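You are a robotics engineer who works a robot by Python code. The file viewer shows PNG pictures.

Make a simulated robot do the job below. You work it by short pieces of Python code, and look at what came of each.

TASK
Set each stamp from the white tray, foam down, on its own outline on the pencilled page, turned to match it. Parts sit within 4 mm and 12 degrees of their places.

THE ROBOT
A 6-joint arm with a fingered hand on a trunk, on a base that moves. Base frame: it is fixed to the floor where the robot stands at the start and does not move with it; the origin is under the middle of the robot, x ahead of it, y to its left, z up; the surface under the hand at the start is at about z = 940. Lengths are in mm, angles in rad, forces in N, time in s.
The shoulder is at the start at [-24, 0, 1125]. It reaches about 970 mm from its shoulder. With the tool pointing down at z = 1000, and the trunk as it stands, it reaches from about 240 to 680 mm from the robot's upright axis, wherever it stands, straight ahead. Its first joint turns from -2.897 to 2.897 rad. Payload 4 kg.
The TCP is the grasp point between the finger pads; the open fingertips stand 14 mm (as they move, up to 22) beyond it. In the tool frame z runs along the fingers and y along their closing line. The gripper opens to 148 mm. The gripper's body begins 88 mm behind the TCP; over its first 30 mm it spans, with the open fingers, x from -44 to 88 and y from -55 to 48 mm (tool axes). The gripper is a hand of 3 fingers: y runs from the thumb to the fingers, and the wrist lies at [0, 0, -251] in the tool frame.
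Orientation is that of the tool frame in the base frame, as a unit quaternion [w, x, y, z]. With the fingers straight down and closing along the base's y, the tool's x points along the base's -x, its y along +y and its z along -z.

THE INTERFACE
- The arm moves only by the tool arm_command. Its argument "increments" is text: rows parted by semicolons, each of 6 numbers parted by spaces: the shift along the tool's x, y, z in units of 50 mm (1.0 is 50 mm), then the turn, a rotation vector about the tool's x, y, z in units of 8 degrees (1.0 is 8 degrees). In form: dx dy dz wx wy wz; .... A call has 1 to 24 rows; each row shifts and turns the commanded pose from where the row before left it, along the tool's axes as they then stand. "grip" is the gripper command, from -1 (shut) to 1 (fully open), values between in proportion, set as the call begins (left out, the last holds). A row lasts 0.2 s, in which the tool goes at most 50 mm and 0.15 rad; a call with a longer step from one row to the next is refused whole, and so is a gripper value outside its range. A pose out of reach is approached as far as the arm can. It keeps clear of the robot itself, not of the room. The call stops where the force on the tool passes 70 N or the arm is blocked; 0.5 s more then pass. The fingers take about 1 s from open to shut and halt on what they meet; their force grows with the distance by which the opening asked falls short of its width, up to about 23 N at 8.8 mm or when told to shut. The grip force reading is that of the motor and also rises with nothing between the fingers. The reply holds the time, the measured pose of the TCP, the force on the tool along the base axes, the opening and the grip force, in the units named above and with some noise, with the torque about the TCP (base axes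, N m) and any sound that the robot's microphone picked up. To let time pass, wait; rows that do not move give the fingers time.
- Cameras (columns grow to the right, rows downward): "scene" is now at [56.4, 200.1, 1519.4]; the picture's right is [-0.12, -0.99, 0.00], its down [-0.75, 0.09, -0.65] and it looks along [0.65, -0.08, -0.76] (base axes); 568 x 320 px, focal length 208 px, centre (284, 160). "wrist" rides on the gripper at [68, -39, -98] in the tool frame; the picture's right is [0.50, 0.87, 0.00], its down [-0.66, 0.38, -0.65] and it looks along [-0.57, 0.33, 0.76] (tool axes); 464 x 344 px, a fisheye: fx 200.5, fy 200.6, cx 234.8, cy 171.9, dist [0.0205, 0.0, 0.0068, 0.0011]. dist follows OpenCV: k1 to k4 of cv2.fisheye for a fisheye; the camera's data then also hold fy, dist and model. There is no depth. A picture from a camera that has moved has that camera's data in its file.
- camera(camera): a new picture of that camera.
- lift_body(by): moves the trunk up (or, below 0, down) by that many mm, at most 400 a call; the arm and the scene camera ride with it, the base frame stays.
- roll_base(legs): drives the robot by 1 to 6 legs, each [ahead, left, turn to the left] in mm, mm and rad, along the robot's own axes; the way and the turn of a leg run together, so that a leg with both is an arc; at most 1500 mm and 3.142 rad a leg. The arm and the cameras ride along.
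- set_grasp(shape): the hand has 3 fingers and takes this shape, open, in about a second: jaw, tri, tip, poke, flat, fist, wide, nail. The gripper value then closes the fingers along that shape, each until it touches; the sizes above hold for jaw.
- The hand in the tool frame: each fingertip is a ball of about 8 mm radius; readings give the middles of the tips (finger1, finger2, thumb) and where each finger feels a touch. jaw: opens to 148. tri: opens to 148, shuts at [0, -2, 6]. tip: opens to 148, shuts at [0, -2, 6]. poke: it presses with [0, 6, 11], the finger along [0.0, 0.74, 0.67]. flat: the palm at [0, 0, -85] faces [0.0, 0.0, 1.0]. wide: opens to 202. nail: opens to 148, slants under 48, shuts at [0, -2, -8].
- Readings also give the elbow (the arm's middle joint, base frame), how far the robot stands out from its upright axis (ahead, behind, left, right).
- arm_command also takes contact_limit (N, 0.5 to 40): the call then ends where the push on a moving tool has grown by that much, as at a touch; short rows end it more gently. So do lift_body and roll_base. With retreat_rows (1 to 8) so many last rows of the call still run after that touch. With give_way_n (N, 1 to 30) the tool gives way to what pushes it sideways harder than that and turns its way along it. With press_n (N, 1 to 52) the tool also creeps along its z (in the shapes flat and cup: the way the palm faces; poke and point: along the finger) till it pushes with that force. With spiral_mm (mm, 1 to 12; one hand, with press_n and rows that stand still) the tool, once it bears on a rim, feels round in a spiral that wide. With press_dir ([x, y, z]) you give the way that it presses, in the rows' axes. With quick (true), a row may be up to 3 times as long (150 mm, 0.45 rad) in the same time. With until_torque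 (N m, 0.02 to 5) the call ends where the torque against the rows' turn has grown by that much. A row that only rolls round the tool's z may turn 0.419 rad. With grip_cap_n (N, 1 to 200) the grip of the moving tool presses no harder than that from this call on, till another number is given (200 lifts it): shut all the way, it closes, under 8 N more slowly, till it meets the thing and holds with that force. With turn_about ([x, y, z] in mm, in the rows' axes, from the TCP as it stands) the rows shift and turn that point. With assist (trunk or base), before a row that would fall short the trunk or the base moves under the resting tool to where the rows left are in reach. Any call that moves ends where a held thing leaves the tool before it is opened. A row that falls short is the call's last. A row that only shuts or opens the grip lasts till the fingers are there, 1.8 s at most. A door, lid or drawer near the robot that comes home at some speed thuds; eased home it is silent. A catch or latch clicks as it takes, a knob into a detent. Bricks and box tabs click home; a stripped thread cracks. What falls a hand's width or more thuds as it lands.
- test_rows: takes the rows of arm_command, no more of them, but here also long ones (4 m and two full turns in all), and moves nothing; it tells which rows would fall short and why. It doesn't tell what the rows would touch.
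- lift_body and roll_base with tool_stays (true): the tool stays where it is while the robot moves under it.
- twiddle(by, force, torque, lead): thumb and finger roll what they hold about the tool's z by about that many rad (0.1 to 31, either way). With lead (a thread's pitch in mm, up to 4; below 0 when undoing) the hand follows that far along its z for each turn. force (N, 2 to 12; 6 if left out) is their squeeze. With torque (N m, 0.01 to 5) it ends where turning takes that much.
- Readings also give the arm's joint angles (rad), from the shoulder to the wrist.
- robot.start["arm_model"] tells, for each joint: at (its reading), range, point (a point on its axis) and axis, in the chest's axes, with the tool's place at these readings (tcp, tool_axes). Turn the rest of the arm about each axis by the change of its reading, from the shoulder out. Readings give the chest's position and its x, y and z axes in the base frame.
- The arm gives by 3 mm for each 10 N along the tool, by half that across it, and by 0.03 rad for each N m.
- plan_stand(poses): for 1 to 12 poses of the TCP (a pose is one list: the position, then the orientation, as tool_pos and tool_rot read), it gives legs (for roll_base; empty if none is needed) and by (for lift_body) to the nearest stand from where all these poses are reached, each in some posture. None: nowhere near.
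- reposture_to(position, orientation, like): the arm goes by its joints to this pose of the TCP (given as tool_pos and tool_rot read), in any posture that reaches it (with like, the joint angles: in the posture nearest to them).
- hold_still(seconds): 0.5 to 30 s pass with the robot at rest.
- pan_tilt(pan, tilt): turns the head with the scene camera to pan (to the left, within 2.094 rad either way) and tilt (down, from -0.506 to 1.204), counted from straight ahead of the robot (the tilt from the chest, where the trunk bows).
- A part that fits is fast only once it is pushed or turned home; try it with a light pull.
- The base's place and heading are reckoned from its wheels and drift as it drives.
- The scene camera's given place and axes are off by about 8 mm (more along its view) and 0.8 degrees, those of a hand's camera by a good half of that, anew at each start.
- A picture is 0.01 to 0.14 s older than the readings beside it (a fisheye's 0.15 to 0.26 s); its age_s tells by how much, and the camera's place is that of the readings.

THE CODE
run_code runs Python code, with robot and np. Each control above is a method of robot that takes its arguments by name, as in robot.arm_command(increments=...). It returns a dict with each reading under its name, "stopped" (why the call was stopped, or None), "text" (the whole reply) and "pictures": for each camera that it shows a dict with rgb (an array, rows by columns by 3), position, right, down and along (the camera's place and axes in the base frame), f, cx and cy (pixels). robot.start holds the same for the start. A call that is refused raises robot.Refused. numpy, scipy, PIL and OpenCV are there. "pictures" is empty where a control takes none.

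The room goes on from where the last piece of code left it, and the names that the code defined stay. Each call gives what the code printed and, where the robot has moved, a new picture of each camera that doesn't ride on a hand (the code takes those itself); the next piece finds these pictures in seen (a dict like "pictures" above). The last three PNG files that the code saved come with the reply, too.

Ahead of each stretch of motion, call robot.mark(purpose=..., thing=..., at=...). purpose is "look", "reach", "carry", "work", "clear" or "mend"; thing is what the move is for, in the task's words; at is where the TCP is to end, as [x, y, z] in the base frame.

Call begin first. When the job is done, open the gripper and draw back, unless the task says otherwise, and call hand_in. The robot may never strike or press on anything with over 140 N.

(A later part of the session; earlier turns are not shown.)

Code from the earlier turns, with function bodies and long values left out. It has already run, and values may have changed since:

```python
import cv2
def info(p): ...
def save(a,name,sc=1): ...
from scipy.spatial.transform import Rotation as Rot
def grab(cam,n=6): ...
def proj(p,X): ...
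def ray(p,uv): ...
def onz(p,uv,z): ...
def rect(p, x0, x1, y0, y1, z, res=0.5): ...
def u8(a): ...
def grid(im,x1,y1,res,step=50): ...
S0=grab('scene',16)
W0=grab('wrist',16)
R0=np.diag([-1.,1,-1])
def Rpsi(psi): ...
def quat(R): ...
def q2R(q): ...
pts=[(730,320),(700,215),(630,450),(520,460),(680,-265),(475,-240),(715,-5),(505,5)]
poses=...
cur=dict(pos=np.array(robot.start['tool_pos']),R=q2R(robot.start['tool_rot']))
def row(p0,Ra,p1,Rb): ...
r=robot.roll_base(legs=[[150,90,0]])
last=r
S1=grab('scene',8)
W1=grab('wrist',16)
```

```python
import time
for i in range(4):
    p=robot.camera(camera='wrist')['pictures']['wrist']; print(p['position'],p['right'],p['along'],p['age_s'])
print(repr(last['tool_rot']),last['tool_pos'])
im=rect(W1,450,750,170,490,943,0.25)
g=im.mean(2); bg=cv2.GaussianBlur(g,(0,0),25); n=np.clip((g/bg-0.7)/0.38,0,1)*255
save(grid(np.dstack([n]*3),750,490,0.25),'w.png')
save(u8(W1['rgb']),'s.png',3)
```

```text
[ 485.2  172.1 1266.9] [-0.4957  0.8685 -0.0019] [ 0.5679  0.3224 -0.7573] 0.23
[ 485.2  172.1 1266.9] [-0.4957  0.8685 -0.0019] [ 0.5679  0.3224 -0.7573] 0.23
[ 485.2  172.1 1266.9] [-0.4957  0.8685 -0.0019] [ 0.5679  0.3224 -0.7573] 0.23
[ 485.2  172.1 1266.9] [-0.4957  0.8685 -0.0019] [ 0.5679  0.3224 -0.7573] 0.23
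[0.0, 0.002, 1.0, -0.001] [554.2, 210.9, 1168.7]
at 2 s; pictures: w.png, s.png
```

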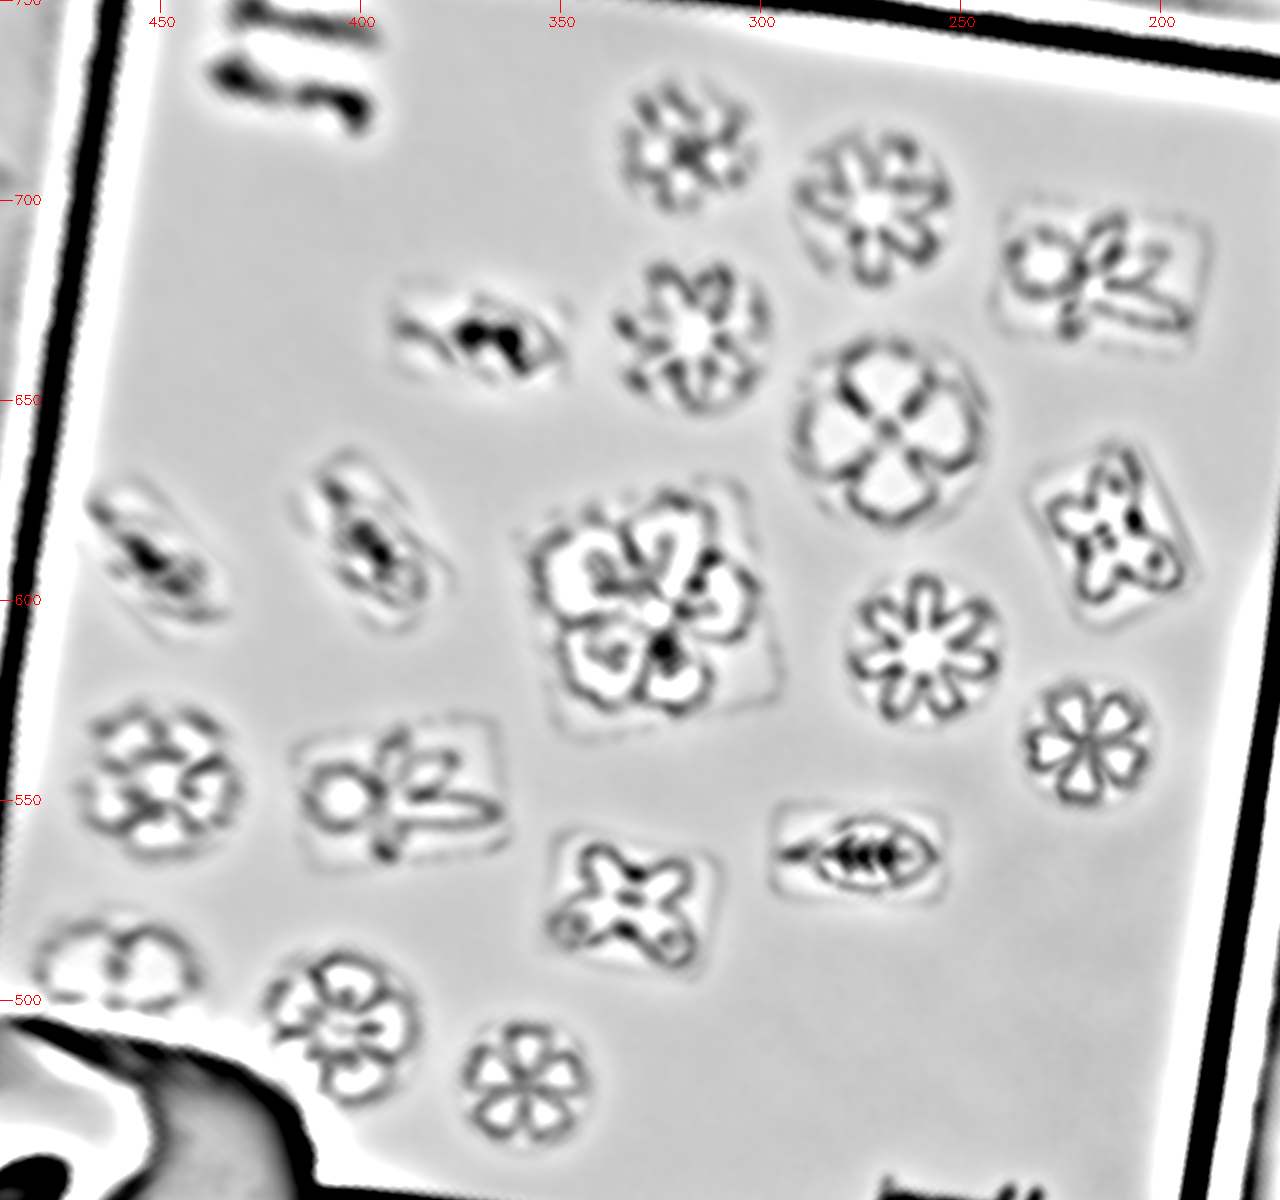

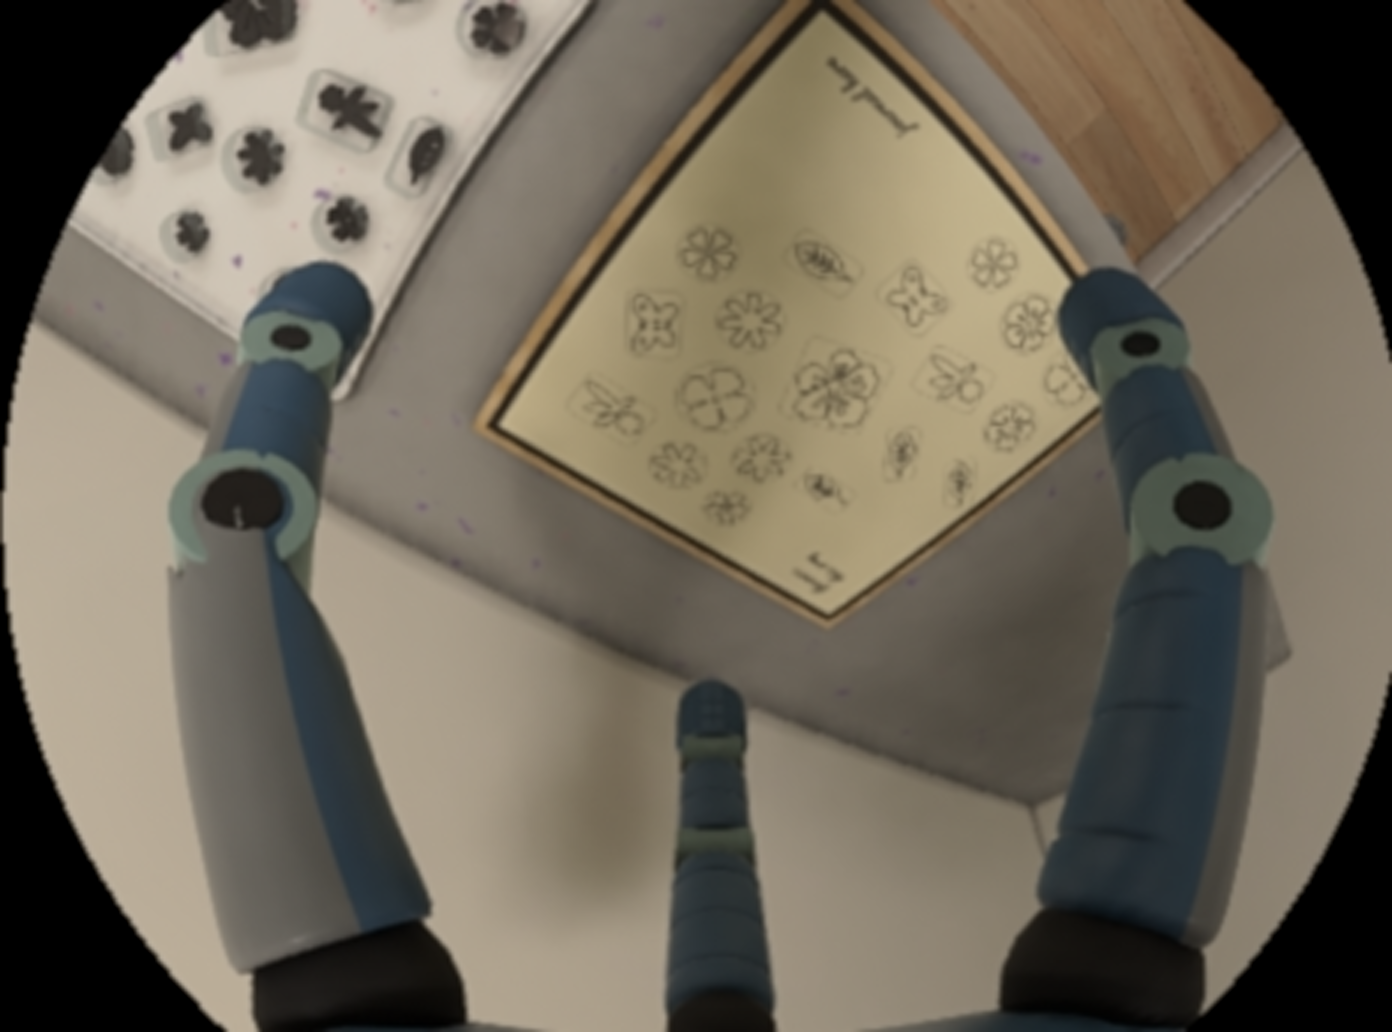

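```python
VIEWS=[]; LOG=[]
cmd=dict(pos=np.array(last['tool_pos'],float),R=Rpsi(0.2))
def psi_of(R):
    M=R@R0; return np.degrees(np.arctan2(M[1,0]-M[0,1],M[0,0]+M[1,1]))
cmd['psi']=0.2
def rows_for(path):
    out=[];p,R=cmd['pos'],cmd['R']
    for q,ps in path:
        Rn=Rpsi(ps); out.append(row(p,R,q,Rn)); p,R=np.array(q,float),Rn
    return '; '.join(out)
def line(p0,a0,p1,a1,vmax=45,wmax=8.0,ease=True,nmin=1):
    p0=np.array(p0,float);p1=np.array(p1,float);L=np.linalg.norm(p1-p0)
    for n in range(nmin,200):
        w=np.ones(n)
        if ease and n>=3: w[0]=0.6;w[-1]=0.5
        s=np.cumsum(w)/w.sum()
        if L*w.max()/w.sum()<=vmax and abs(a1-a0)*w.max()/w.sum()<=wmax: break
    return [(p0+(p1-p0)*t,a0+(a1-a0)*t) for t in s]
def brief(r):
    R=q2R(r['tool_rot']); tilt=np.degrees(np.arcsin(R[:2,2]))
    print('t',r['time_s'],'pos',r['tool_pos'],'psi %.1f'%psi_of(R),'tilt',tilt.round(2),'err',(np.array(r['tool_pos'])-cmd['pos']).round(1),'F',r['ft_force'],'w',r['width'],'gf',r['grasp_force'],'tips',r['fingertips'],'J7',r['joint angles'][-1],'stop',r['stopped'], {k:r[k] for k in r if k not in robot.start and k!='pictures'})
def run(path,verbose=False,**kw):
    global last
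    r=robot.arm_command(increments=rows_for(path),**kw)
    cmd['pos']=np.array(path[-1][0],float);cmd['psi']=path[-1][1];cmd['R']=Rpsi(cmd['psi'])
    last=r; LOG.append((dict(cmd),{k:v for k,v in r.items() if k!='pictures'}))
    brief(r)
    if verbose: print(r['text'])
    if r['stopped']: cmd['pos']=np.array(r['tool_pos'],float)
    return r
def goto(p,ps,vmax=45,**kw): return run(line(cmd['pos'],cmd['psi'],p,ps,vmax=vmax),**kw)
def look(n=16,tag=''):
    q=grab('wrist',n); q['tool_pos']=np.array(last['tool_pos']);q['tool_R']=q2R(last['tool_rot']);q['tips']=np.array(last['fingertips']);q['cmd']=dict(cmd);q['tag']=tag
    VIEWS.append(q); return q
W1.update(tool_pos=np.array(last['tool_pos']),tool_R=q2R(last['tool_rot']),tips=np.array(last['fingertips']),cmd=dict(cmd),tag='start'); VIEWS.append(W1)
robot.mark(purpose='reach',thing='daisy stamp in the white tray',at=[502,7,960])
r=goto([528,90,1105],-45,grip=0.3,verbose=True)
V=look(tag='in1')
save(u8(V['rgb']),'s.png',3)
save(grid(rect(V,380,820,-340,500,943,0.5),820,500,0.5),'w.png')
```

```text
t 3.6 pos [526.6, 90.5, 1104.3] psi -45.3 tilt [-0.06  0.15] err [-1.4  0.5 -0.7] F [-0.2, 0.6, 0.5] w 96.6 gf 0.1 tips [[48.0, 28.5, 5.6], [-48.0, 28.4, 5.4], [0.6, -57.1, 6.0]] J7 -0.784 stop None {"joints allow a turn about the tool's z of": [3.665, -2.094]}
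time_s: 3.6
tool_pos: [526.6, 90.5, 1104.3]
tool_rot: [-0.001, 0.385, 0.923, 0.001]
ft_force: [-0.2, 0.6, 0.5]
ft_torque: [0.0, 0.02, 0.01]
width: 96.6
grasp_force: 0.1
shape: jaw
fingertips: [[48.0, 28.5, 5.6], [-48.0, 28.4, 5.4], [0.6, -57.1, 6.0]]
joint angles: [-0.002, -0.014, 0.0, 1.969, 0.003, 1.054, -0.784]
elbow: [206.8, 88.4, 1491.7]
joints allow a turn about the tool's z of: [3.665, -2.094]
trunk travel left (down, up): [-275.0, 42.0]
robot x, y, heading: [149.1, 88.6, -0.001]
stands out: [457.0, 278.0, 343.0, 260.0]
chest position: [94.7, 90.1, 1128.7]
chest axes: [[0.9912, -0.0032, -0.1322], [0.0032, 1.0, 0.0001], [0.1322, -0.0005, 0.9912]]
head pan, tilt: [-0.117, 0.857]
at 4 s; pictures: scene, s.png, w.png
```

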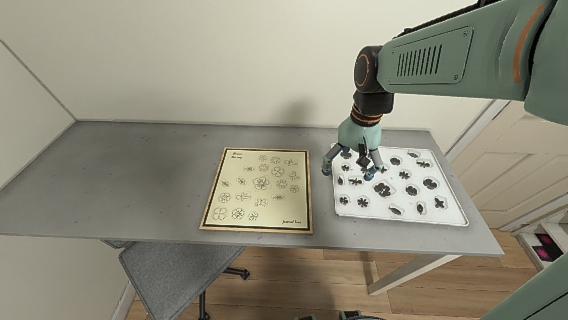

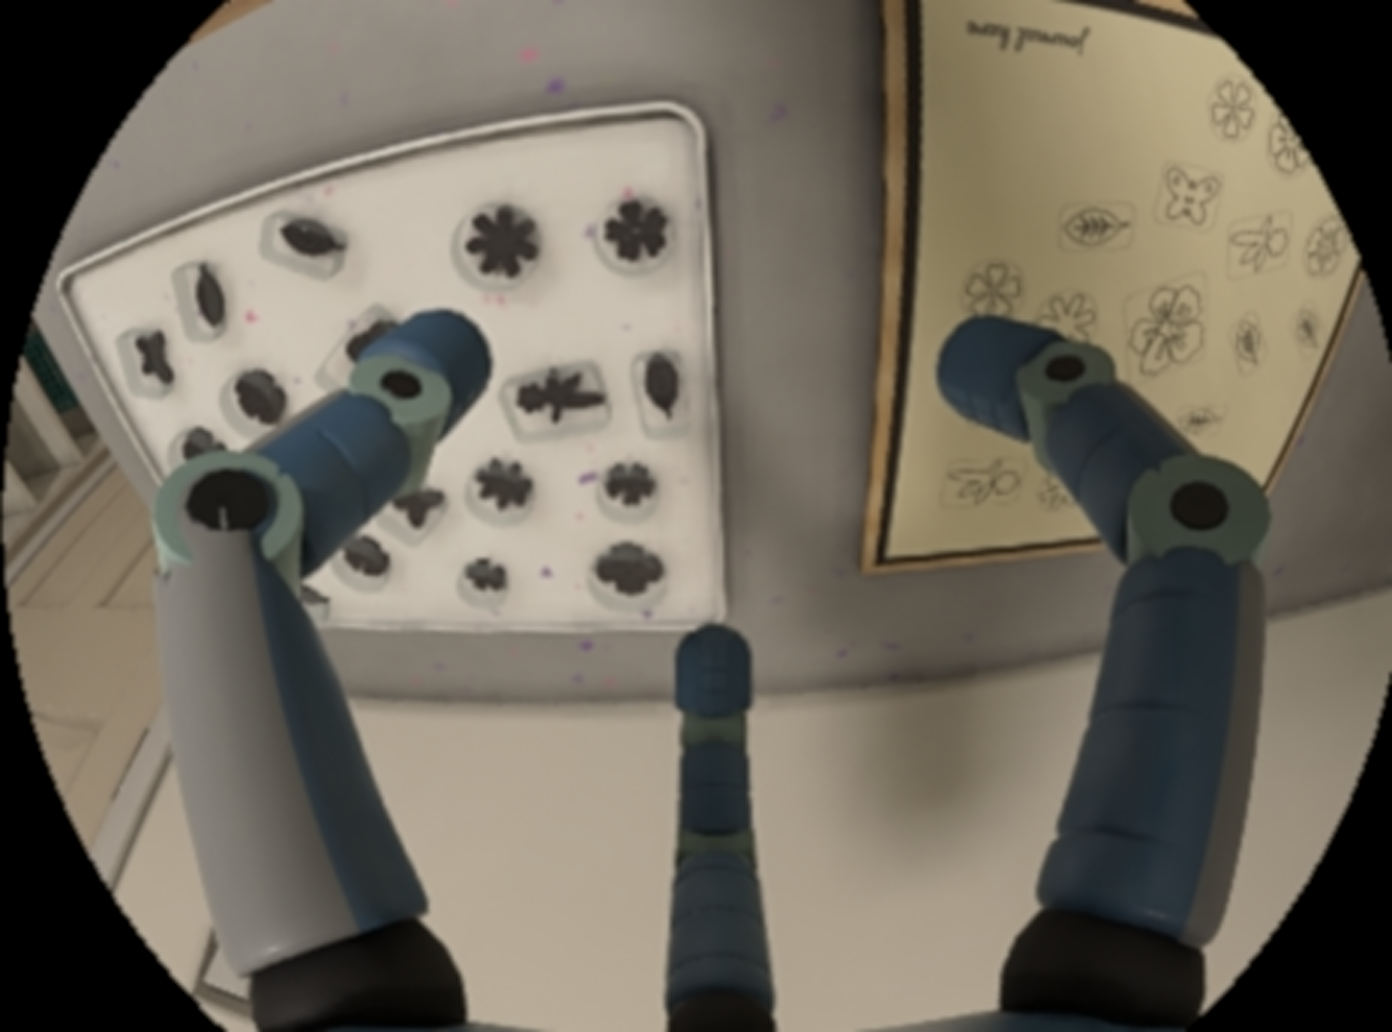

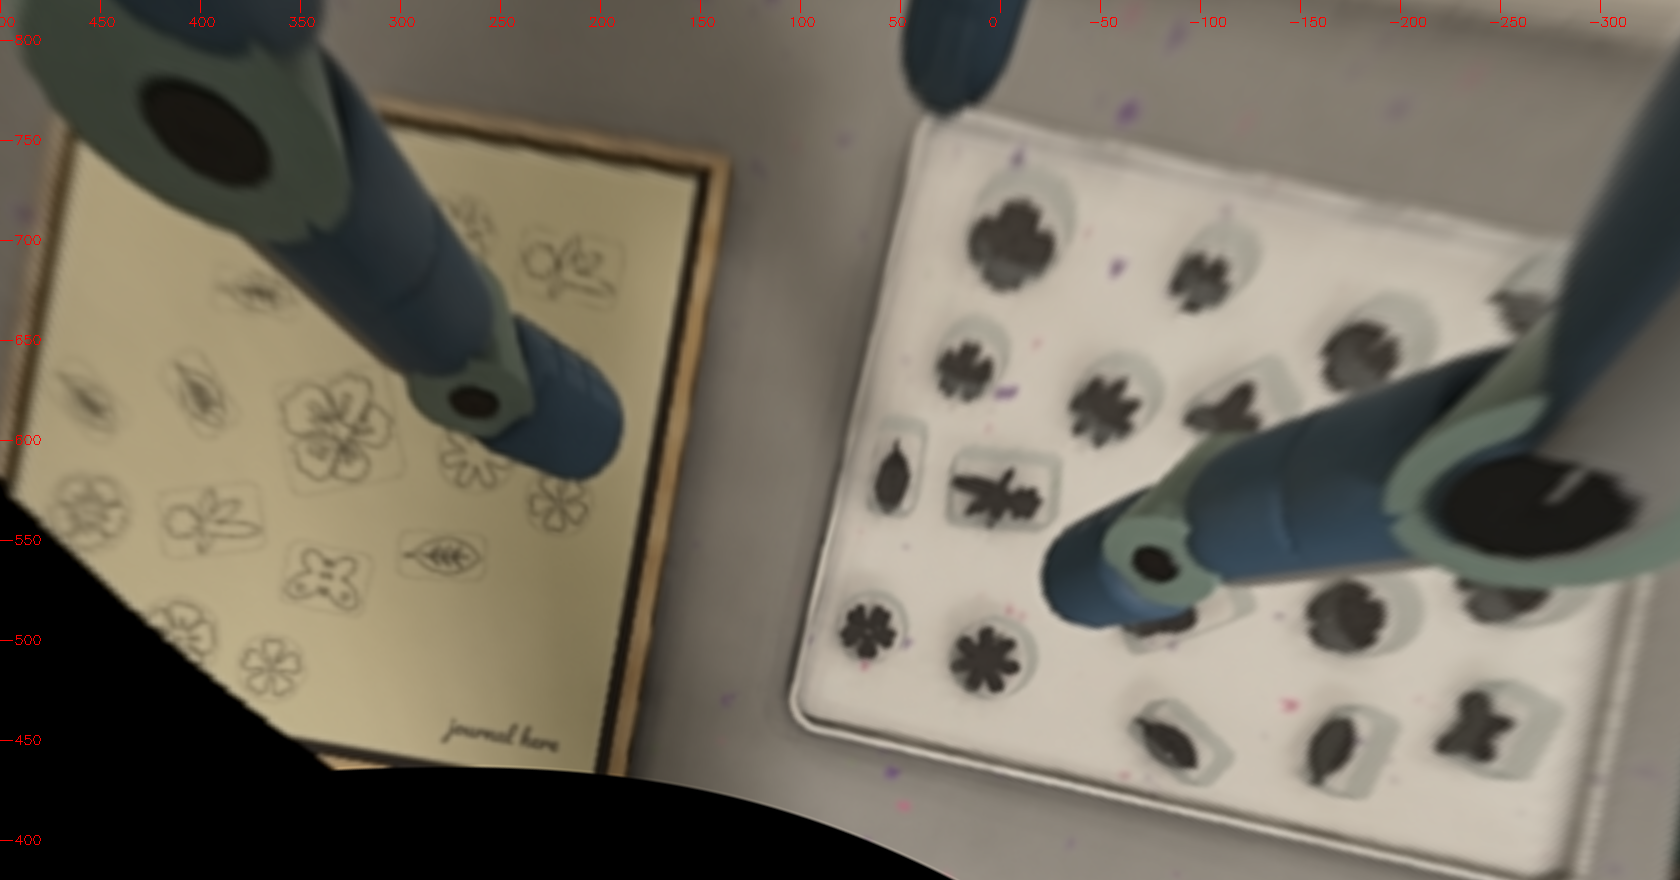

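```python
def G(w): return float(np.clip(w/74-1,-1,1))
r=goto([497,8,1015],-100,grip=G(64))
V=look(tag='hover daisy')
save(u8(V['rgb']),'s.png',3)
save(grid(rect(V,380,820,-340,500,943,0.5),820,500,0.5),'w.png')
```

```text
t 5.6 pos [495.6, 7.7, 1015.5] psi -100.6 tilt [0.34 0.13] err [-1.4 -0.3  0.5] F [-0.8, -0.2, -0.8] w 63.1 gf 0.1 tips [[33.1, 20.0, 6.7], [-34.3, 19.1, 5.8], [0.0, -40.0, 6.1]] J7 -0.082 stop None {"joints allow a turn about the tool's z of": [2.967, -2.793]}
at 6 s; pictures: scene, s.png, w.png
```

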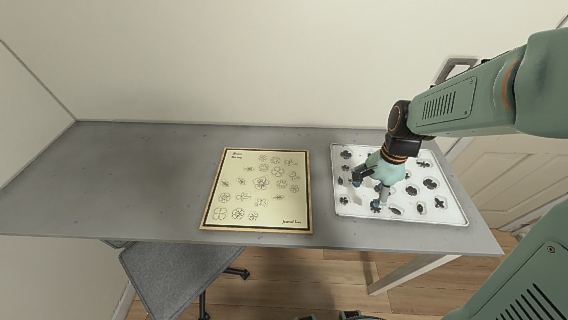

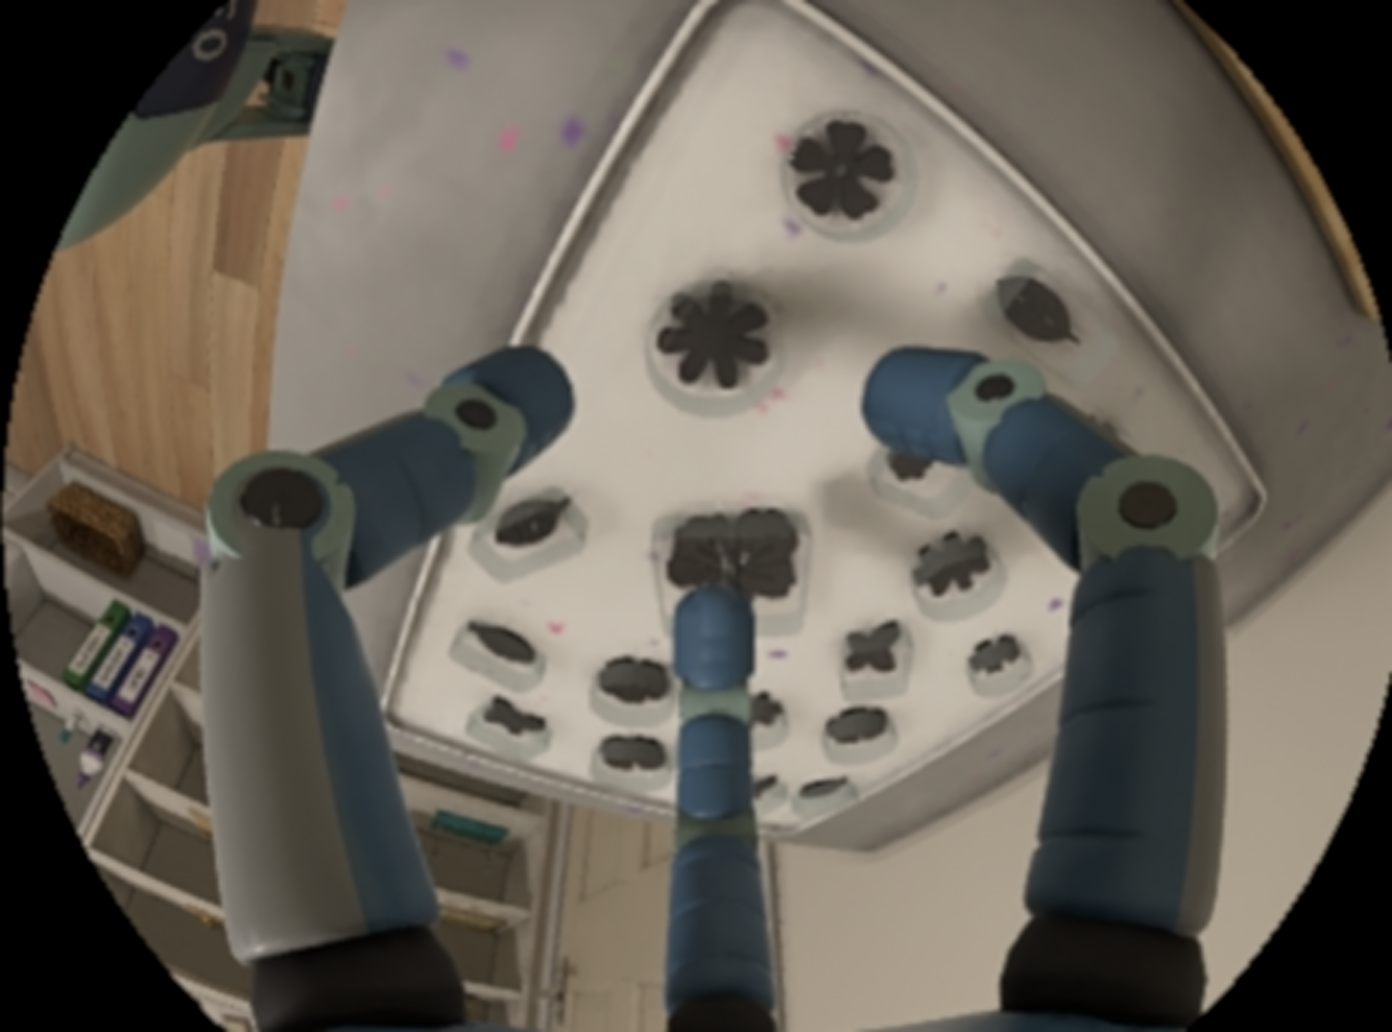

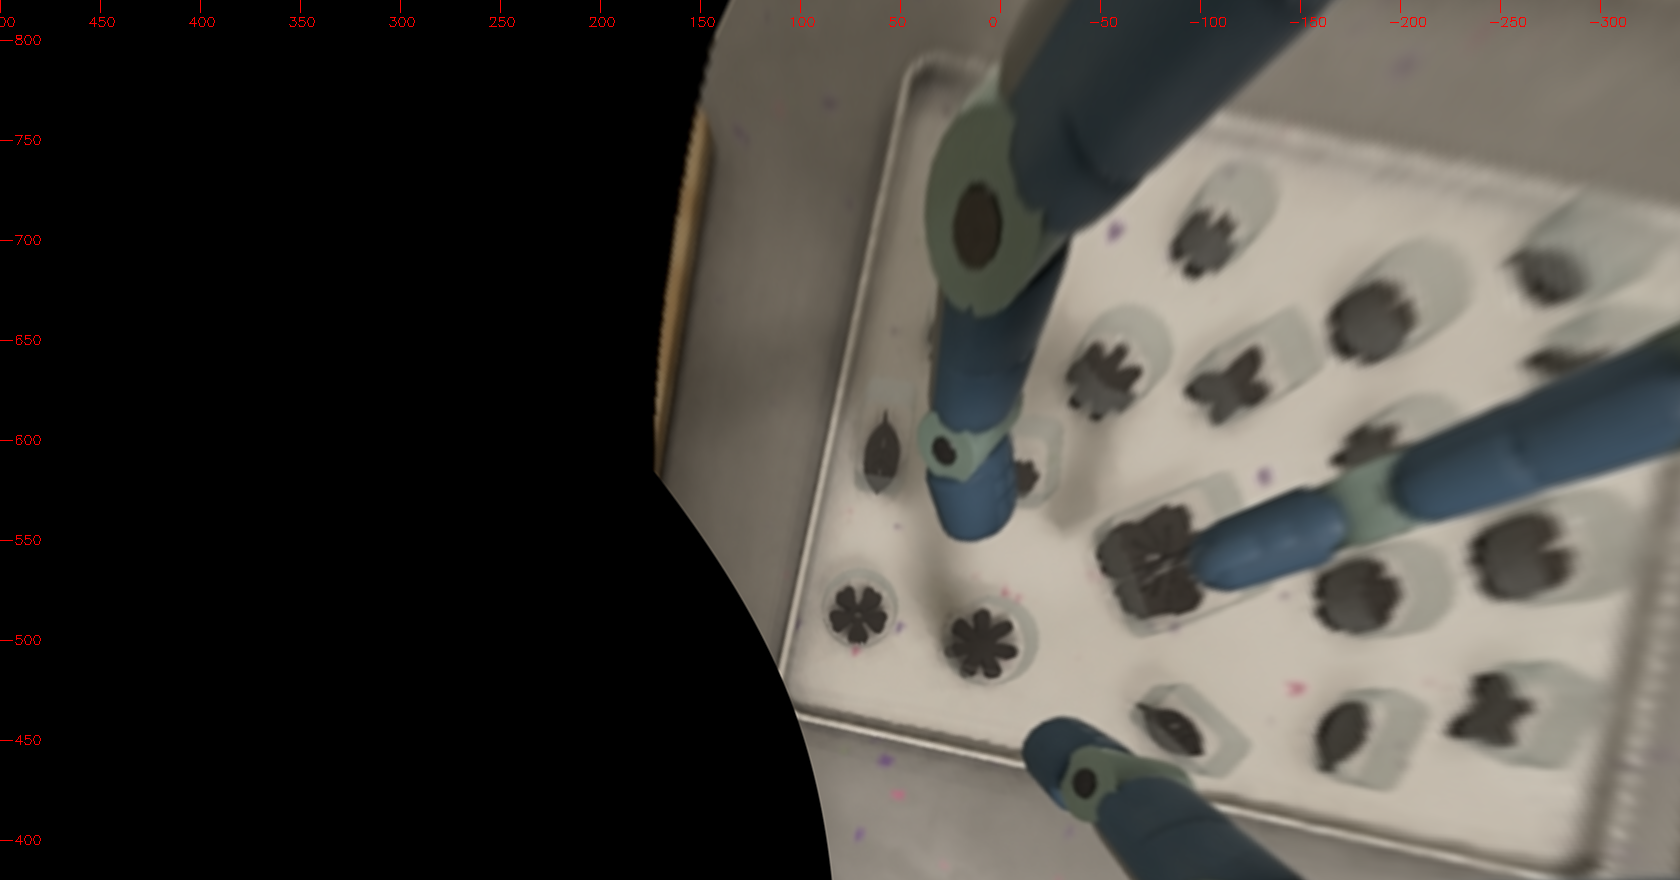

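```python
from scipy.optimize import least_squares
Va,Vb=VIEWS[1],VIEWS[2]
vs={'W0':(W0,940),'W1':(W1,940),'a':(Va,943),'b':(Vb,943),'S1':(S1,940),'S0':(S0,940)}
sp={'A':('tray',{'W1':(1118,257),'a':(1117,267),'b':(1115,231),'S1':(1111,250)}),
'B':('tray',{'W1':(1007,386),'a':(1006,392),'W0':(1006,371),'S1':(1003,374),'S0':(1007,365)}),
'C':('tray',{'a':(1290,705),'b':(1296,688),'W0':(1298,682),'S1':(1281,679),'S0':(1286,671)}),
'D':('table',{'a':(892,772),'b':(885,761),'W0':(900,762),'S1':(895,753),'S0':(898,748)}),
'E':('table',{'a':(903,806),'b':(897,795),'W0':(912,796),'S1':(907,786),'S0':(910,781)}),
'F':('table',{'W1':(1126,97),'a':(1128,111),'S1':(1122,94)}),
'G':('table',{'W1':(838,131),'a':(843,140),'b':(828,103),'S1':(843,124)}),
'H':('table',{'a':(727,700),'W1':(731,702),'W0':(731,691),'S1':(732,682)}),
'I':('tray',{'b':(1264,476),'S1':(1250,480),'S0':(1254,471)}),
'J':('table',{'b':(859,835),'W0':(874,836),'S1':(868,823),'S0':(874,819)}),
'K':('table',{'W1':(1398,89),'a':(1397,108),'b':(1405,67),'S1':(1387,90),'S0':(1392,81)}),
'L':('tray',{'a':(907,643),'b':(899,627),'W0':(910,629)}),
'M':('tray',{'a':(1037,343),'W1':(1038,336),'W0':(1036,319)}),
'N':('tray',{'a':(906,547),'W1':(910,545),'b':(897,526),'W0':(908,529)}),
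'O':('table',{'W1':(325,808),'W0':(325,799),'S1':(337,782),'S0':(338,776)}),
}
def blob(p,xy,z,R=7):
    c=np.array(xy,float)
    for it in range(3):
        im=rect(p,c[0]-R,c[0]+R,c[1]-R,c[1]+R,z,0.25)+5
        s=np.log(im[...,0])*0.5+np.log(im[...,2])*0.5-np.log(im[...,1])+0.25*(-np.log(im[...,1]))
        s=cv2.GaussianBlur(s,(0,0),2); s=s-np.median(s); s=np.clip(s-0.4*s[14:-14,14:-14].max(),0,None)
        n=s.shape[0]; xs=c[0]+R-0.25*np.arange(s.shape[0]); ys=c[1]+R-0.25*np.arange(s.shape[1])
        s=s*(np.hypot(xs[:,None]-c[0],ys[None]-c[1])<R*0.85)
        c=np.array([(s.sum(1)*xs).sum(),(s.sum(0)*ys).sum()])/s.sum()
    return c
OBS=[]; LM={}
for k,(pl,d) in sp.items():
    for vn,(u,v) in d.items():
        p,z=vs[vn]; xy=np.array([820-v/2,500-u/2]); c=blob(p,xy,z)
        if np.linalg.norm(c-xy)>2: print('far',k,vn,(c-xy).round(1)); c=xy
        OBS.append((vn,k,proj(p,[c[0],c[1],z]),0.3)); LM[k]=[pl,c]
# outlines by correlation
OUT={1:('small',712,319),2:('daisy',698,272),3:('sprig',681,214),4:('leaf',666,370),5:('daisy',665,317),6:('clover',642,268),7:('fly',616,212),8:('leaf',611,452),9:('leaf',614,397),10:('big',598,327),11:('daisy',587,259),12:('small',564,218),13:('rose',554,450),14:('sprig',551,390),15:('leaf',536,275),16:('fly',524,332),17:('clover',498,460),18:('rose',493,405),19:('small',479,359)}
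def ink(im,sig=16):
    g=im[...,:2].mean(2)+1; bg=cv2.GaussianBlur(cv2.dilate(cv2.GaussianBlur(g,(0,0),2),np.ones((15,15))),(0,0),sig/2)
    return (1-g/bg).astype(np.float32)
def match(img,t):
    m=cv2.matchTemplate(img,t,cv2.TM_CCOEFF_NORMED); i,j=np.unravel_index(m.argmax(),m.shape)
    di=dj=0
    if 0<i<m.shape[0]-1 and 0<j<m.shape[1]-1:
        di=0.5*(m[i-1,j]-m[i+1,j])/(m[i-1,j]-2*m[i,j]+m[i+1,j]); dj=0.5*(m[i,j-1]-m[i,j+1])/(m[i,j-1]-2*m[i,j]+m[i,j+1])
    return i+di-(m.shape[0]-1)/2,j+dj-(m.shape[1]-1)/2,m[i,j]
def patch(p,c,R,z,res=0.25): return rect(p,c[0]-R-res/2,c[0]+R,c[1]-R-res/2,c[1]+R,z,res)
for k,(kind,x,y) in OUT.items():
    if k in(17,): continue
    R=28 if kind=='big' else 22
    t=cv2.GaussianBlur(ink(patch(W1,(x,y),R,943)),(0,0),3); OBS.append(('W1','o%d'%k,proj(W1,[x,y,943]),0.25)); LM['o%d'%k]=['page',np.array([x,y],float)]
    s=''
    for vn,off in [('a',(4,3)),('W0',(9,3)),('S1',(12,-9)),('S0',(16,-9))]:
        p=vs[vn][0]; c=np.array([x,y])+off
        i,j,sc=match(cv2.GaussianBlur(ink(patch(p,c,R+8,943)),(0,0),3),t); c2=c-0.25*np.array([i,j])
        s+=' %s %s %.2f'%(vn,(c2-[x,y]).round(1),sc)
        if sc>0.62: OBS.append((vn,'o%d'%k,proj(p,[c2[0],c2[1],943]),0.25))
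    print(k,s)
```

```text
far O S1 [-0.9  2.7]
1  a [-3.5 11. ] 0.33 W0 [9.  3.2] 0.71 S1 [  9.8 -10.2] 0.79 S0 [ 15.1 -10.4] 0.74
2  a [2.6 9.2] 0.24 W0 [9.7 3.5] 0.56 S1 [ 8.9 -8.3] 0.69 S0 [15.1 -7.5] 0.58
3  a [5.3 0.6] 0.87 W0 [9.7 3. ] 0.72 S1 [  4.  -14.8] 0.31 S0 [15.2 -8.3] 0.67
4  a [7.7 3.9] 0.24 W0 [9.6 5.1] 0.86 S1 [ 11.2 -10.5] 0.80 S0 [18.5 -8.1] 0.83
5  a [-4. -1.] 0.23 W0 [9.8 3. ] 0.72 S1 [ 10.5 -10.2] 0.73 S0 [17.2 -9.4] 0.56
6  a [ 3.7 -4.5] 0.24 W0 [9.4 2.9] 0.80 S1 [10.6 -7.3] 0.57 S0 [16.6 -8.9] 0.72
7  a [12. -5.] 0.24 W0 [9.2 2.7] 0.76 S1 [ 9.7 -6.3] 0.43 S0 [15.4 -7. ] 0.78
8  a [9.2 3.7] 0.90 W0 [7.  2.8] 0.87 S1 [ 12.9 -13.9] 0.82 S0 [ 18.2 -14.3] 0.84
9  a [9.1 3.2] 0.91 W0 [9.1 3.6] 0.87 S1 [ 12.9 -11.3] 0.88 S0 [ 18.7 -12.5] 0.85
10  a [7.4 3. ] 0.91 W0 [9.2 3.1] 0.73 S1 [12.6 -9.4] 0.79 S0 [18.5 -9.7] 0.74
11  a [6.2 2.4] 0.36 W0 [9.  2.7] 0.70 S1 [11.6 -7.2] 0.83 S0 [17.2 -8.2] 0.72
12  a [6.1 2.6] 0.27 W0 [9.  2.6] 0.78 S1 [11.5 -5.8] 0.91 S0 [17.7 -6.1] 0.79
13  a [12. -5.] 0.08 W0 [8.1 4.4] 0.70 S1 [ 15.  -12.6] 0.79 S0 [ 20.8 -12.5] 0.79
14  a [8.3 4.7] 0.93 W0 [9.  3.4] 0.82 S1 [ 14.4 -11.3] 0.85 S0 [ 19.9 -11.5] 0.69
15  a [5.9 3.9] 0.98 W0 [8.8 2.4] 0.86 S1 [13.6 -7.1] 0.91 S0 [19.2 -8.4] 0.84
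16  a [7.  4.6] 0.97 W0 [8.5 2.7] 0.79 S1 [14.2 -9.3] 0.76 S0 [ 19.7 -10.1] 0.75
18  a [12. -5.] 0.20 W0 [17. -5.] 0.35 S1 [ 16.  -11.4] 0.29 S0 [ 22.  -11.9] 0.30
19  a [12.  -2.5] 0.35 W0 [8.1 2.8] 0.75 S1 [ 16.3 -10.1] 0.80 S0 [ 21.4 -10.1] 0.85
at 6 s; pictures: none, as the robot has not moved
```

```python
def camR(p): 
    M=np.stack([p['right'],p['down'],p['along']],1); U,_,Vt=np.linalg.svd(M); return U@Vt
def corr(p,e,n=None,drift=None):
    R=camR(p); t=p['position']+R@e[:3]; R=R@Rot.from_rotvec(e[3:6]).as_matrix()
    if n is not None:
        t=t+n[:3]; R=Rot.from_rotvec(n[3:]).as_matrix()@R
    if drift is not None:
        D=Rot.from_rotvec([0,0,drift[2]]).as_matrix(); t=D@t+np.array([drift[0],drift[1],0]); R=D@R
    q=dict(p); q.update(position=t,right=R[:,0],down=R[:,1],along=R[:,2]); return q
def BA(vs,OBS,LM,verbose=True):
    vn=list(vs); ln=[k for k in LM if sum(o[1]==k for o in OBS)>=2]; obs=[o for o in OBS if o[1] in ln]
    nv=len(vn)
    x0=np.concatenate([np.zeros(15),[940,943,944],np.zeros(6*nv),np.concatenate([LM[k][1] for k in ln])])
    pl={'table':15,'tray':16,'page':17}
    def cams(x):
        return {v:corr(vs[v][0],x[6:12] if v[0]=='S' else x[:6],x[18+6*i:24+6*i],x[12:15] if v in('W0','S0') else None) for i,v in enumerate(vn)}
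    byv={v:[o for o in obs if o[0]==v] for v in vn}
    def f(x):
        C=cams(x); L=x[18+6*nv:].reshape(-1,2); res=[]
        for v in vn:
            if not byv[v]: continue
            X=np.array([[*L[ln.index(o[1])],x[pl[LM[o[1]][0]]]] for o in byv[v]])
            e=(proj(C[v],X)-np.array([o[2] for o in byv[v]]))/np.array([o[3] for o in byv[v]])[:,None]
            e=e/np.sqrt(np.sqrt(1+(e**2).sum(1,keepdims=True)/4))
            res.append(e.ravel())
        res+=[x[:3]/3.5,x[3:6]/0.007,x[6:9]/7,x[9:12]/0.012,x[12:15]/[8,8,0.01],(x[15:18]-[940,943,944])/10,(x[18:18+6*nv].reshape(-1,6)/[.5,.5,.5,.002,.002,.002]).ravel()]
        return np.concatenate(res)
    s=least_squares(f,x0,x_scale='jac'); x=s.x; sd=np.sqrt(np.diag(np.linalg.inv(s.jac.T@s.jac)))
    np.set_printoptions(suppress=True,precision=4,linewidth=170)
    print('cost',2*s.cost,len(s.fun)-len(x)); print('wrist',x[:6],sd[:6]); print('scene',x[6:12],sd[6:12]); print('drift',x[12:15]); print('z',x[15:18],sd[15:18])
    C=cams(x); L=dict(zip(ln,x[18+6*nv:].reshape(-1,2)))
    for i,v in enumerate(vn):
        e=np.array([proj(C[v],[*L[o[1]],x[pl[LM[o[1]][0]]]])-o[2] for o in byv[v]])
        print(v,len(e),'rms %.2f'%np.sqrt((e**2).mean()),'max %.2f'%np.abs(e).max(),x[18+6*i:24+6*i])
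    return x,C,L,dict(zip(ln,sd[18+6*nv:].reshape(-1,2)))
xb,C,L,Lsd=BA(vs,OBS,LM)
print({k:(v.round(1),Lsd[k].round(1)) for k,v in L.items()})
```

```text
cost 130.5824843683178 196
wrist [-1.6283 -0.3106  5.0749 -0.0026  0.0036 -0.0073] [0.7145 1.8861 2.1392 0.0019 0.0039 0.0044]
scene [-2.4759  0.2697 -4.5573 -0.0036  0.0015 -0.014 ] [2.3616 2.7172 3.0656 0.0032 0.0043 0.0046]
drift [-0.5275  5.1723 -0.0076]
z [945.4453 950.4758 956.6002] [3.0417 3.0499 3.1202]
W0 26 rms 0.13 max 0.58 [ 0.1679  0.0629 -0.6592 -0.0007  0.0022 -0.0029]
W1 26 rms 0.11 max 0.29 [ 0.0036 -0.7226  0.1253 -0.0005  0.0004 -0.0074]
a 19 rms 0.13 max 0.35 [ 0.2227  1.125   1.1621  0.0012 -0.0047  0.0107]
b 10 rms 0.11 max 0.30 [-0.3796 -0.4792 -0.7085  0.0001  0.003   0.0002]
S1 26 rms 0.12 max 0.61 [ 0.1555  0.0566 -0.1178  0.001  -0.0006 -0.0017]
S0 23 rms 0.15 max 0.45 [-0.1701 -0.0427  0.1343 -0.0013  0.0007  0.0019]
{'A': (array([686.6, -50. ]), array([1.9, 1.8])), 'B': (array([624.6,   2.9]), array([1.5, 1.4])), 'C': (array([ 475.9, -137. ]), array([1.6, 1.7])), 'D': (array([439.8,  53.5]), array([0.7, 0.7])), 'E': (array([423.5,  47.4]), array([0.8, 0.8])), 'F': (array([768.5, -57.6]), array([2.5, 2.3])), 'G': (array([751.7,  82.7]), array([2. , 1.9])), 'H': (array([473.9, 135.1]), array([0.7, 0.7])), 'I': (array([ 574.1, -120.5]), array([1.8, 1.8])), 'J': (array([404.1,  66. ]), array([0.8, 0.7])), 'K': (array([ 773.3, -191.3]), array([2.9, 2.8])), 'L': (array([502.7,  48.6]), array([0.9, 0.8])), 'M': (array([649.3, -12. ]), array([1.6, 1.6])), 'N': (array([549. ,  49.6]), array([1., 1.])), 'O': (array([421.8, 332.5]), array([1.4, 1.2])), 'o1': (array([704.4, 310.3]), array([2. , 1.9])), 'o2': (array([691.2, 266. ]), array([1.9, 1.8])), 'o3': (array([675.1, 210.9]), array([1.6, 1.6])),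 'o4': (array([661. , 359.6]), array([2. , 1.9])), 'o5': (array([660. , 308.3]), array([1.8, 1.8])), 'o6': (array([638.1, 261.9]), array([1.6, 1.5])), 'o7': (array([613.4, 209. ]), array([1.3, 1.3])), 'o8': (array([608.1, 435.8]), array([2.1, 2. ])), 'o9': (array([611.7, 384.1]), array([1.9, 1.8])), 'o10': (array([596.5, 317.8]), array([1.6, 1.5])), 'o11': (array([585.9, 253.4]), array([1.3, 1.3])), 'o12': (array([564.1, 214.7]), array([1.1, 1.1])), 'o13': (array([554.4, 434.5]), array([2. , 1.9])), 'o14': (array([551.9, 377.3]), array([1.7, 1.6])), 'o15': (array([537.7, 268.5]), array([1.2, 1.2])), 'o16': (array([526.3, 322.3]), array([1.4, 1.3])), 'o19': (array([483.5, 347.9]), array([1.4, 1.4]))}
at 6 s; pictures: none, as the robot has not moved
```

```python
last=robot.hold_still(seconds=0.5); brief(last)
Vc=look(tag='hover daisy still')
for p in (Vb,Vc): print(p['position'],p['right'],p['along'],p['age_s'])
for k,(pl,d) in sp.items():
    if 'b' in d:
        u,v=d['b']; xy=np.array([820-v/2,500-u/2]); c=blob(Vb,xy,943); uv=proj(Vb,[*c,943])
        c2=blob(Vc,onz(Vc,uv,943)[:2],943); uv2=proj(Vc,[*c2,943]); print(k,(uv2-uv).round(2),(c2-c).round(2))
        OBS.append(('c',k,uv2,0.3))
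vs['c']=(Vc,943)
S2=grab('scene',8)
print(S1['position'],S2['position'],S1['right'],S2['right'],S1['along'],S2['along'])
for k in ['o1','o8','o12','o19','o15']:
    uv=[o[2] for o in OBS if o[0]=='S1' and o[1]==k][0]; c=onz(S1,uv,943)[:2]
    print(k,np.round(match(ink(patch({**S1,'rgb':S2['rgb']},c,26,943)),ink(patch(S1,c,20,943))),2))
```

```text
t 6.2 pos [495.5, 8.1, 1015.7] psi -100.5 tilt [0.41 0.04] err [-1.5  0.1  0.7] F [0.0, -0.6, -0.2] w 63.1 gf 0.0 tips [[33.1, 20.0, 6.7], [-34.3, 19.1, 5.8], [0.0, -40.0, 6.1]] J7 -0.082 stop None {'mean force': [0.1, -0.2, -0.07]}
[ 469.    80.4 1115.6] [0.9432 0.332  0.0049] [ 0.2208 -0.6163 -0.7559] 0.24
[ 468.9   80.5 1115.6] [0.9426 0.3339 0.0044] [ 0.2219 -0.6166 -0.7554] 0.252
A [ 0.91 -1.81] [-1.37  4.16]
C [ 0.72 -0.02] [1.29 0.15]
D [-1.53 -0.34] [-1.4  -0.15]
E [-1.57 -0.08] [-1.43 -0.37]
G [ 0.71 -2.68] [-3.5   4.16]
I [ 0.97 -0.93] [0.78 2.53]
J [-2.05 -0.03] [-1.91 -0.45]
K [ 1.3  -1.69] [-1.89  7.57]
L [-0.62 -1.08] [-0.95  0.73]
N [-0.2  -1.54] [-1.04  1.38]
[ 206.4  290.2 1519.4] [ 205.9  290.1 1519.4] [-0.1197 -0.9928  0.0003] [-0.1197 -0.9928  0.    ] [ 0.6493 -0.0785 -0.7565] [ 0.6498 -0.0783 -0.756 ]
o1 [ 0.11 -0.    0.99]
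o8 [ 0.45 -0.24  0.99]
o12 [ 0.41 -0.3   0.99]
o19 [-0.04  0.11  0.99]
o15 [ 0.11 -0.07  0.99]
at 6 s; pictures: scene
```

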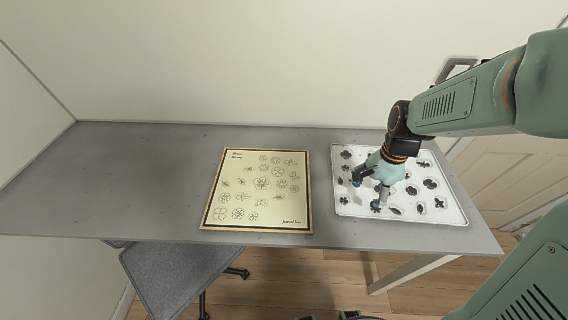

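```python
import inspect
LAG={'W1':[3,3,.7,.002,.002,.008],'a':[1.5,2,2,.004,.004,.02],'b':[1.5,2,2,.004,.004,.02]}
def BA(vs,OBS,LM,verbose=True,zprior=([940,943,944],[6,8,8])):
    vn=list(vs); ln=[k for k in LM if sum(o[1]==k for o in OBS)>=2]; obs=[o for o in OBS if o[1] in ln]
    nv=len(vn)
    x0=np.concatenate([np.zeros(15),zprior[0],np.zeros(6*nv),np.concatenate([LM[k][1] for k in ln])])
    pl={'table':15,'tray':16,'page':17}
    PS=np.array([LAG.get(v,[.4,.4,.4,.0015,.0015,.0015]) for v in vn])
    def cams(x):
        return {v:corr(vs[v][0],x[6:12] if v[0]=='S' else x[:6],x[18+6*i:24+6*i],x[12:15] if v in('W0','S0') else None) for i,v in enumerate(vn)}
    byv={v:[o for o in obs if o[0]==v] for v in vn}
    A={v:(np.array([ln.index(o[1]) for o in byv[v]]),np.array([pl[LM[o[1]][0]] for o in byv[v]]),np.array([o[2] for o in byv[v]]),np.array([o[3] for o in byv[v]])) for v in vn if byv[v]}
    def f(x):
        C=cams(x); L=x[18+6*nv:].reshape(-1,2); res=[]
        for v,(li,zi,uv,sg) in A.items():
            e=(proj(C[v],np.column_stack([L[li],x[zi]]))-uv)/sg[:,None]
            e=e/np.sqrt(np.sqrt(1+(e**2).sum(1,keepdims=True)/4))
            res.append(e.ravel())
        res+=[x[:3]/3,x[3:6]/0.006,x[6:9]/6,x[9:12]/0.011,x[12:15]/[8,8,0.01],(x[15:18]-zprior[0])/zprior[1],(x[18:18+6*nv].reshape(-1,6)/PS).ravel()]
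        return np.concatenate(res)
    s=least_squares(f,x0,x_scale='jac'); x=s.x; sd=np.sqrt(np.diag(np.linalg.inv(s.jac.T@s.jac)))
    print('cost',2*s.cost,len(s.fun)-len(x)); print('wrist',x[:6],sd[:6]); print('scene',x[6:12],sd[6:12]); print('drift',x[12:15]); print('z',x[15:18],sd[15:18])
    C=cams(x); L=dict(zip(ln,x[18+6*nv:].reshape(-1,2)))
    for i,v in enumerate(vn):
        if v not in A: continue
        e=np.array([proj(C[v],[*L[o[1]],x[pl[LM[o[1]][0]]]])-o[2] for o in byv[v]])
        if verbose: print(v,len(e),'rms %.2f'%np.sqrt((e**2).mean()),'max %.2f'%np.abs(e).max(),x[18+6*i:24+6*i])
    return x,C,L,dict(zip(ln,sd[18+6*nv:].reshape(-1,2)))
OBS=[(a,b,c,d*0.6) for a,b,c,d in OBS]
xb,C,L,Lsd=BA(vs,OBS,LM)
print({k:(v.round(1),Lsd[k].round(1)) for k,v in L.items()})
# fingertip check
def show_tips(V,e,name):
    p=corr(V,e); im=cv2.resize(u8(V['rgb']),None,fx=3,fy=3,interpolation=cv2.INTER_CUBIC)
    for t in V['tips']:
        X=V['tool_pos']+V['tool_R']@t; uv=(proj(p,X)+0.5)*3-0.5; rr=8/np.linalg.norm(X-p['position'])*200.5*3
        cv2.circle(im,(int(uv[0]),int(uv[1])),int(rr),(255,255,0),1)
    save(im[250:750,400:1050],name,2)
show_tips(Vc,xb[:6],'s.png')
save(grid(rect(C['c'],440,600,-130,110,xb[16],0.2),600,110,0.2,10),'w.png')
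```

```text
cost 109.91285692402465 216
wrist [-2.0487 -0.8056  6.4437 -0.0024 -0.0002  0.0015] [0.8204 1.6235 1.7929 0.0014 0.0035 0.0039]
scene [-0.0686 -1.436  -1.6914 -0.0061 -0.0006 -0.0111] [1.8497 2.0785 2.5588 0.0022 0.0037 0.0041]
drift [0.4677 1.8938 0.0003]
z [946.7544 951.3389 958.1294] [2.4227 2.4203 2.4603]
W0 26 rms 0.14 max 0.70 [ 0.0624  0.0363 -0.2474 -0.0003  0.0013  0.    ]
W1 26 rms 0.10 max 0.33 [-1.0044 -2.1252  0.7237  0.0012 -0.0004  0.0025]
a 19 rms 0.08 max 0.19 [ 0.1159  1.4023  2.495  -0.0001 -0.0023  0.0222]
b 10 rms 0.05 max 0.10 [-0.3967 -0.0608  0.5173  0.0012  0.0062  0.012 ]
S1 26 rms 0.13 max 0.68 [ 0.0612  0.0316 -0.1309 -0.      0.0002  0.0004]
S0 23 rms 0.13 max 0.57 [-0.0612 -0.0315  0.1407 -0.0001 -0.0001 -0.0003]
c 10 rms 0.07 max 0.18 [-0.0245 -0.0522 -0.2053 -0.001  -0.0002 -0.0004]
{'A': (array([684.7, -48.1]), array([1.6, 1.7])), 'B': (array([623.4,   4. ]), array([1.3, 1.4])), 'C': (array([ 476. , -135.1]), array([1.6, 1.4])), 'D': (array([439.7,  53.9]), array([0.8, 0.9])), 'E': (array([423.6,  47.7]), array([0.9, 0.9])), 'F': (array([765.5, -55.3]), array([2. , 2.1])), 'G': (array([749. ,  83.7]), array([1.7, 1.8])), 'H': (array([473.5, 135.1]), array([0.8, 0.9])), 'I': (array([ 573.3, -118.2]), array([1.6, 1.5])), 'J': (array([404.3,  66.2]), array([0.8, 0.9])), 'K': (array([ 769.9, -187.1]), array([2.5, 2.4])), 'L': (array([502.3,  49. ]), array([0.9, 0.9])), 'M': (array([647.8, -10.6]), array([1.4, 1.5])), 'N': (array([548.3,  50.2]), array([1., 1.])), 'O': (array([421.5, 331.6]), array([1.3, 1.2])), 'o1': (array([702.3, 309.5]), array([1.8, 1.8])), 'o2': (array([689.1, 265.3]), array([1.6, 1.7])), 'o3': (array([673.1, 210.7]), array([1.4, 1.5])), 'o4': (array([659.2, 358.5]), array([1.8, 1.8])), 'o5': (array([658.2, 307.4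]), array([1.6, 1.6])), 'o6': (array([636.4, 261.3]), array([1.4, 1.5])), 'o7': (array([611.8, 208.6]), array([1.2, 1.3])), 'o8': (array([606.4, 434.4]), array([2. , 1.8])), 'o9': (array([610.1, 382.9]), array([1.7, 1.7])), 'o10': (array([595. , 316.9]), array([1.5, 1.4])), 'o11': (array([584.6, 252.7]), array([1.2, 1.3])), 'o12': (array([562.9, 214.2]), array([1.1, 1.1])), 'o13': (array([553.3, 433.1]), array([1.9, 1.7])), 'o14': (array([550.7, 376.1]), array([1.6, 1.5])), 'o15': (array([536.7, 267.7]), array([1.2, 1.2])), 'o16': (array([525.3, 321.3]), array([1.3, 1.3])), 'o19': (array([482.9, 346.7]), array([1.4, 1.3]))}
at 6 s; pictures: s.png, w.png
```

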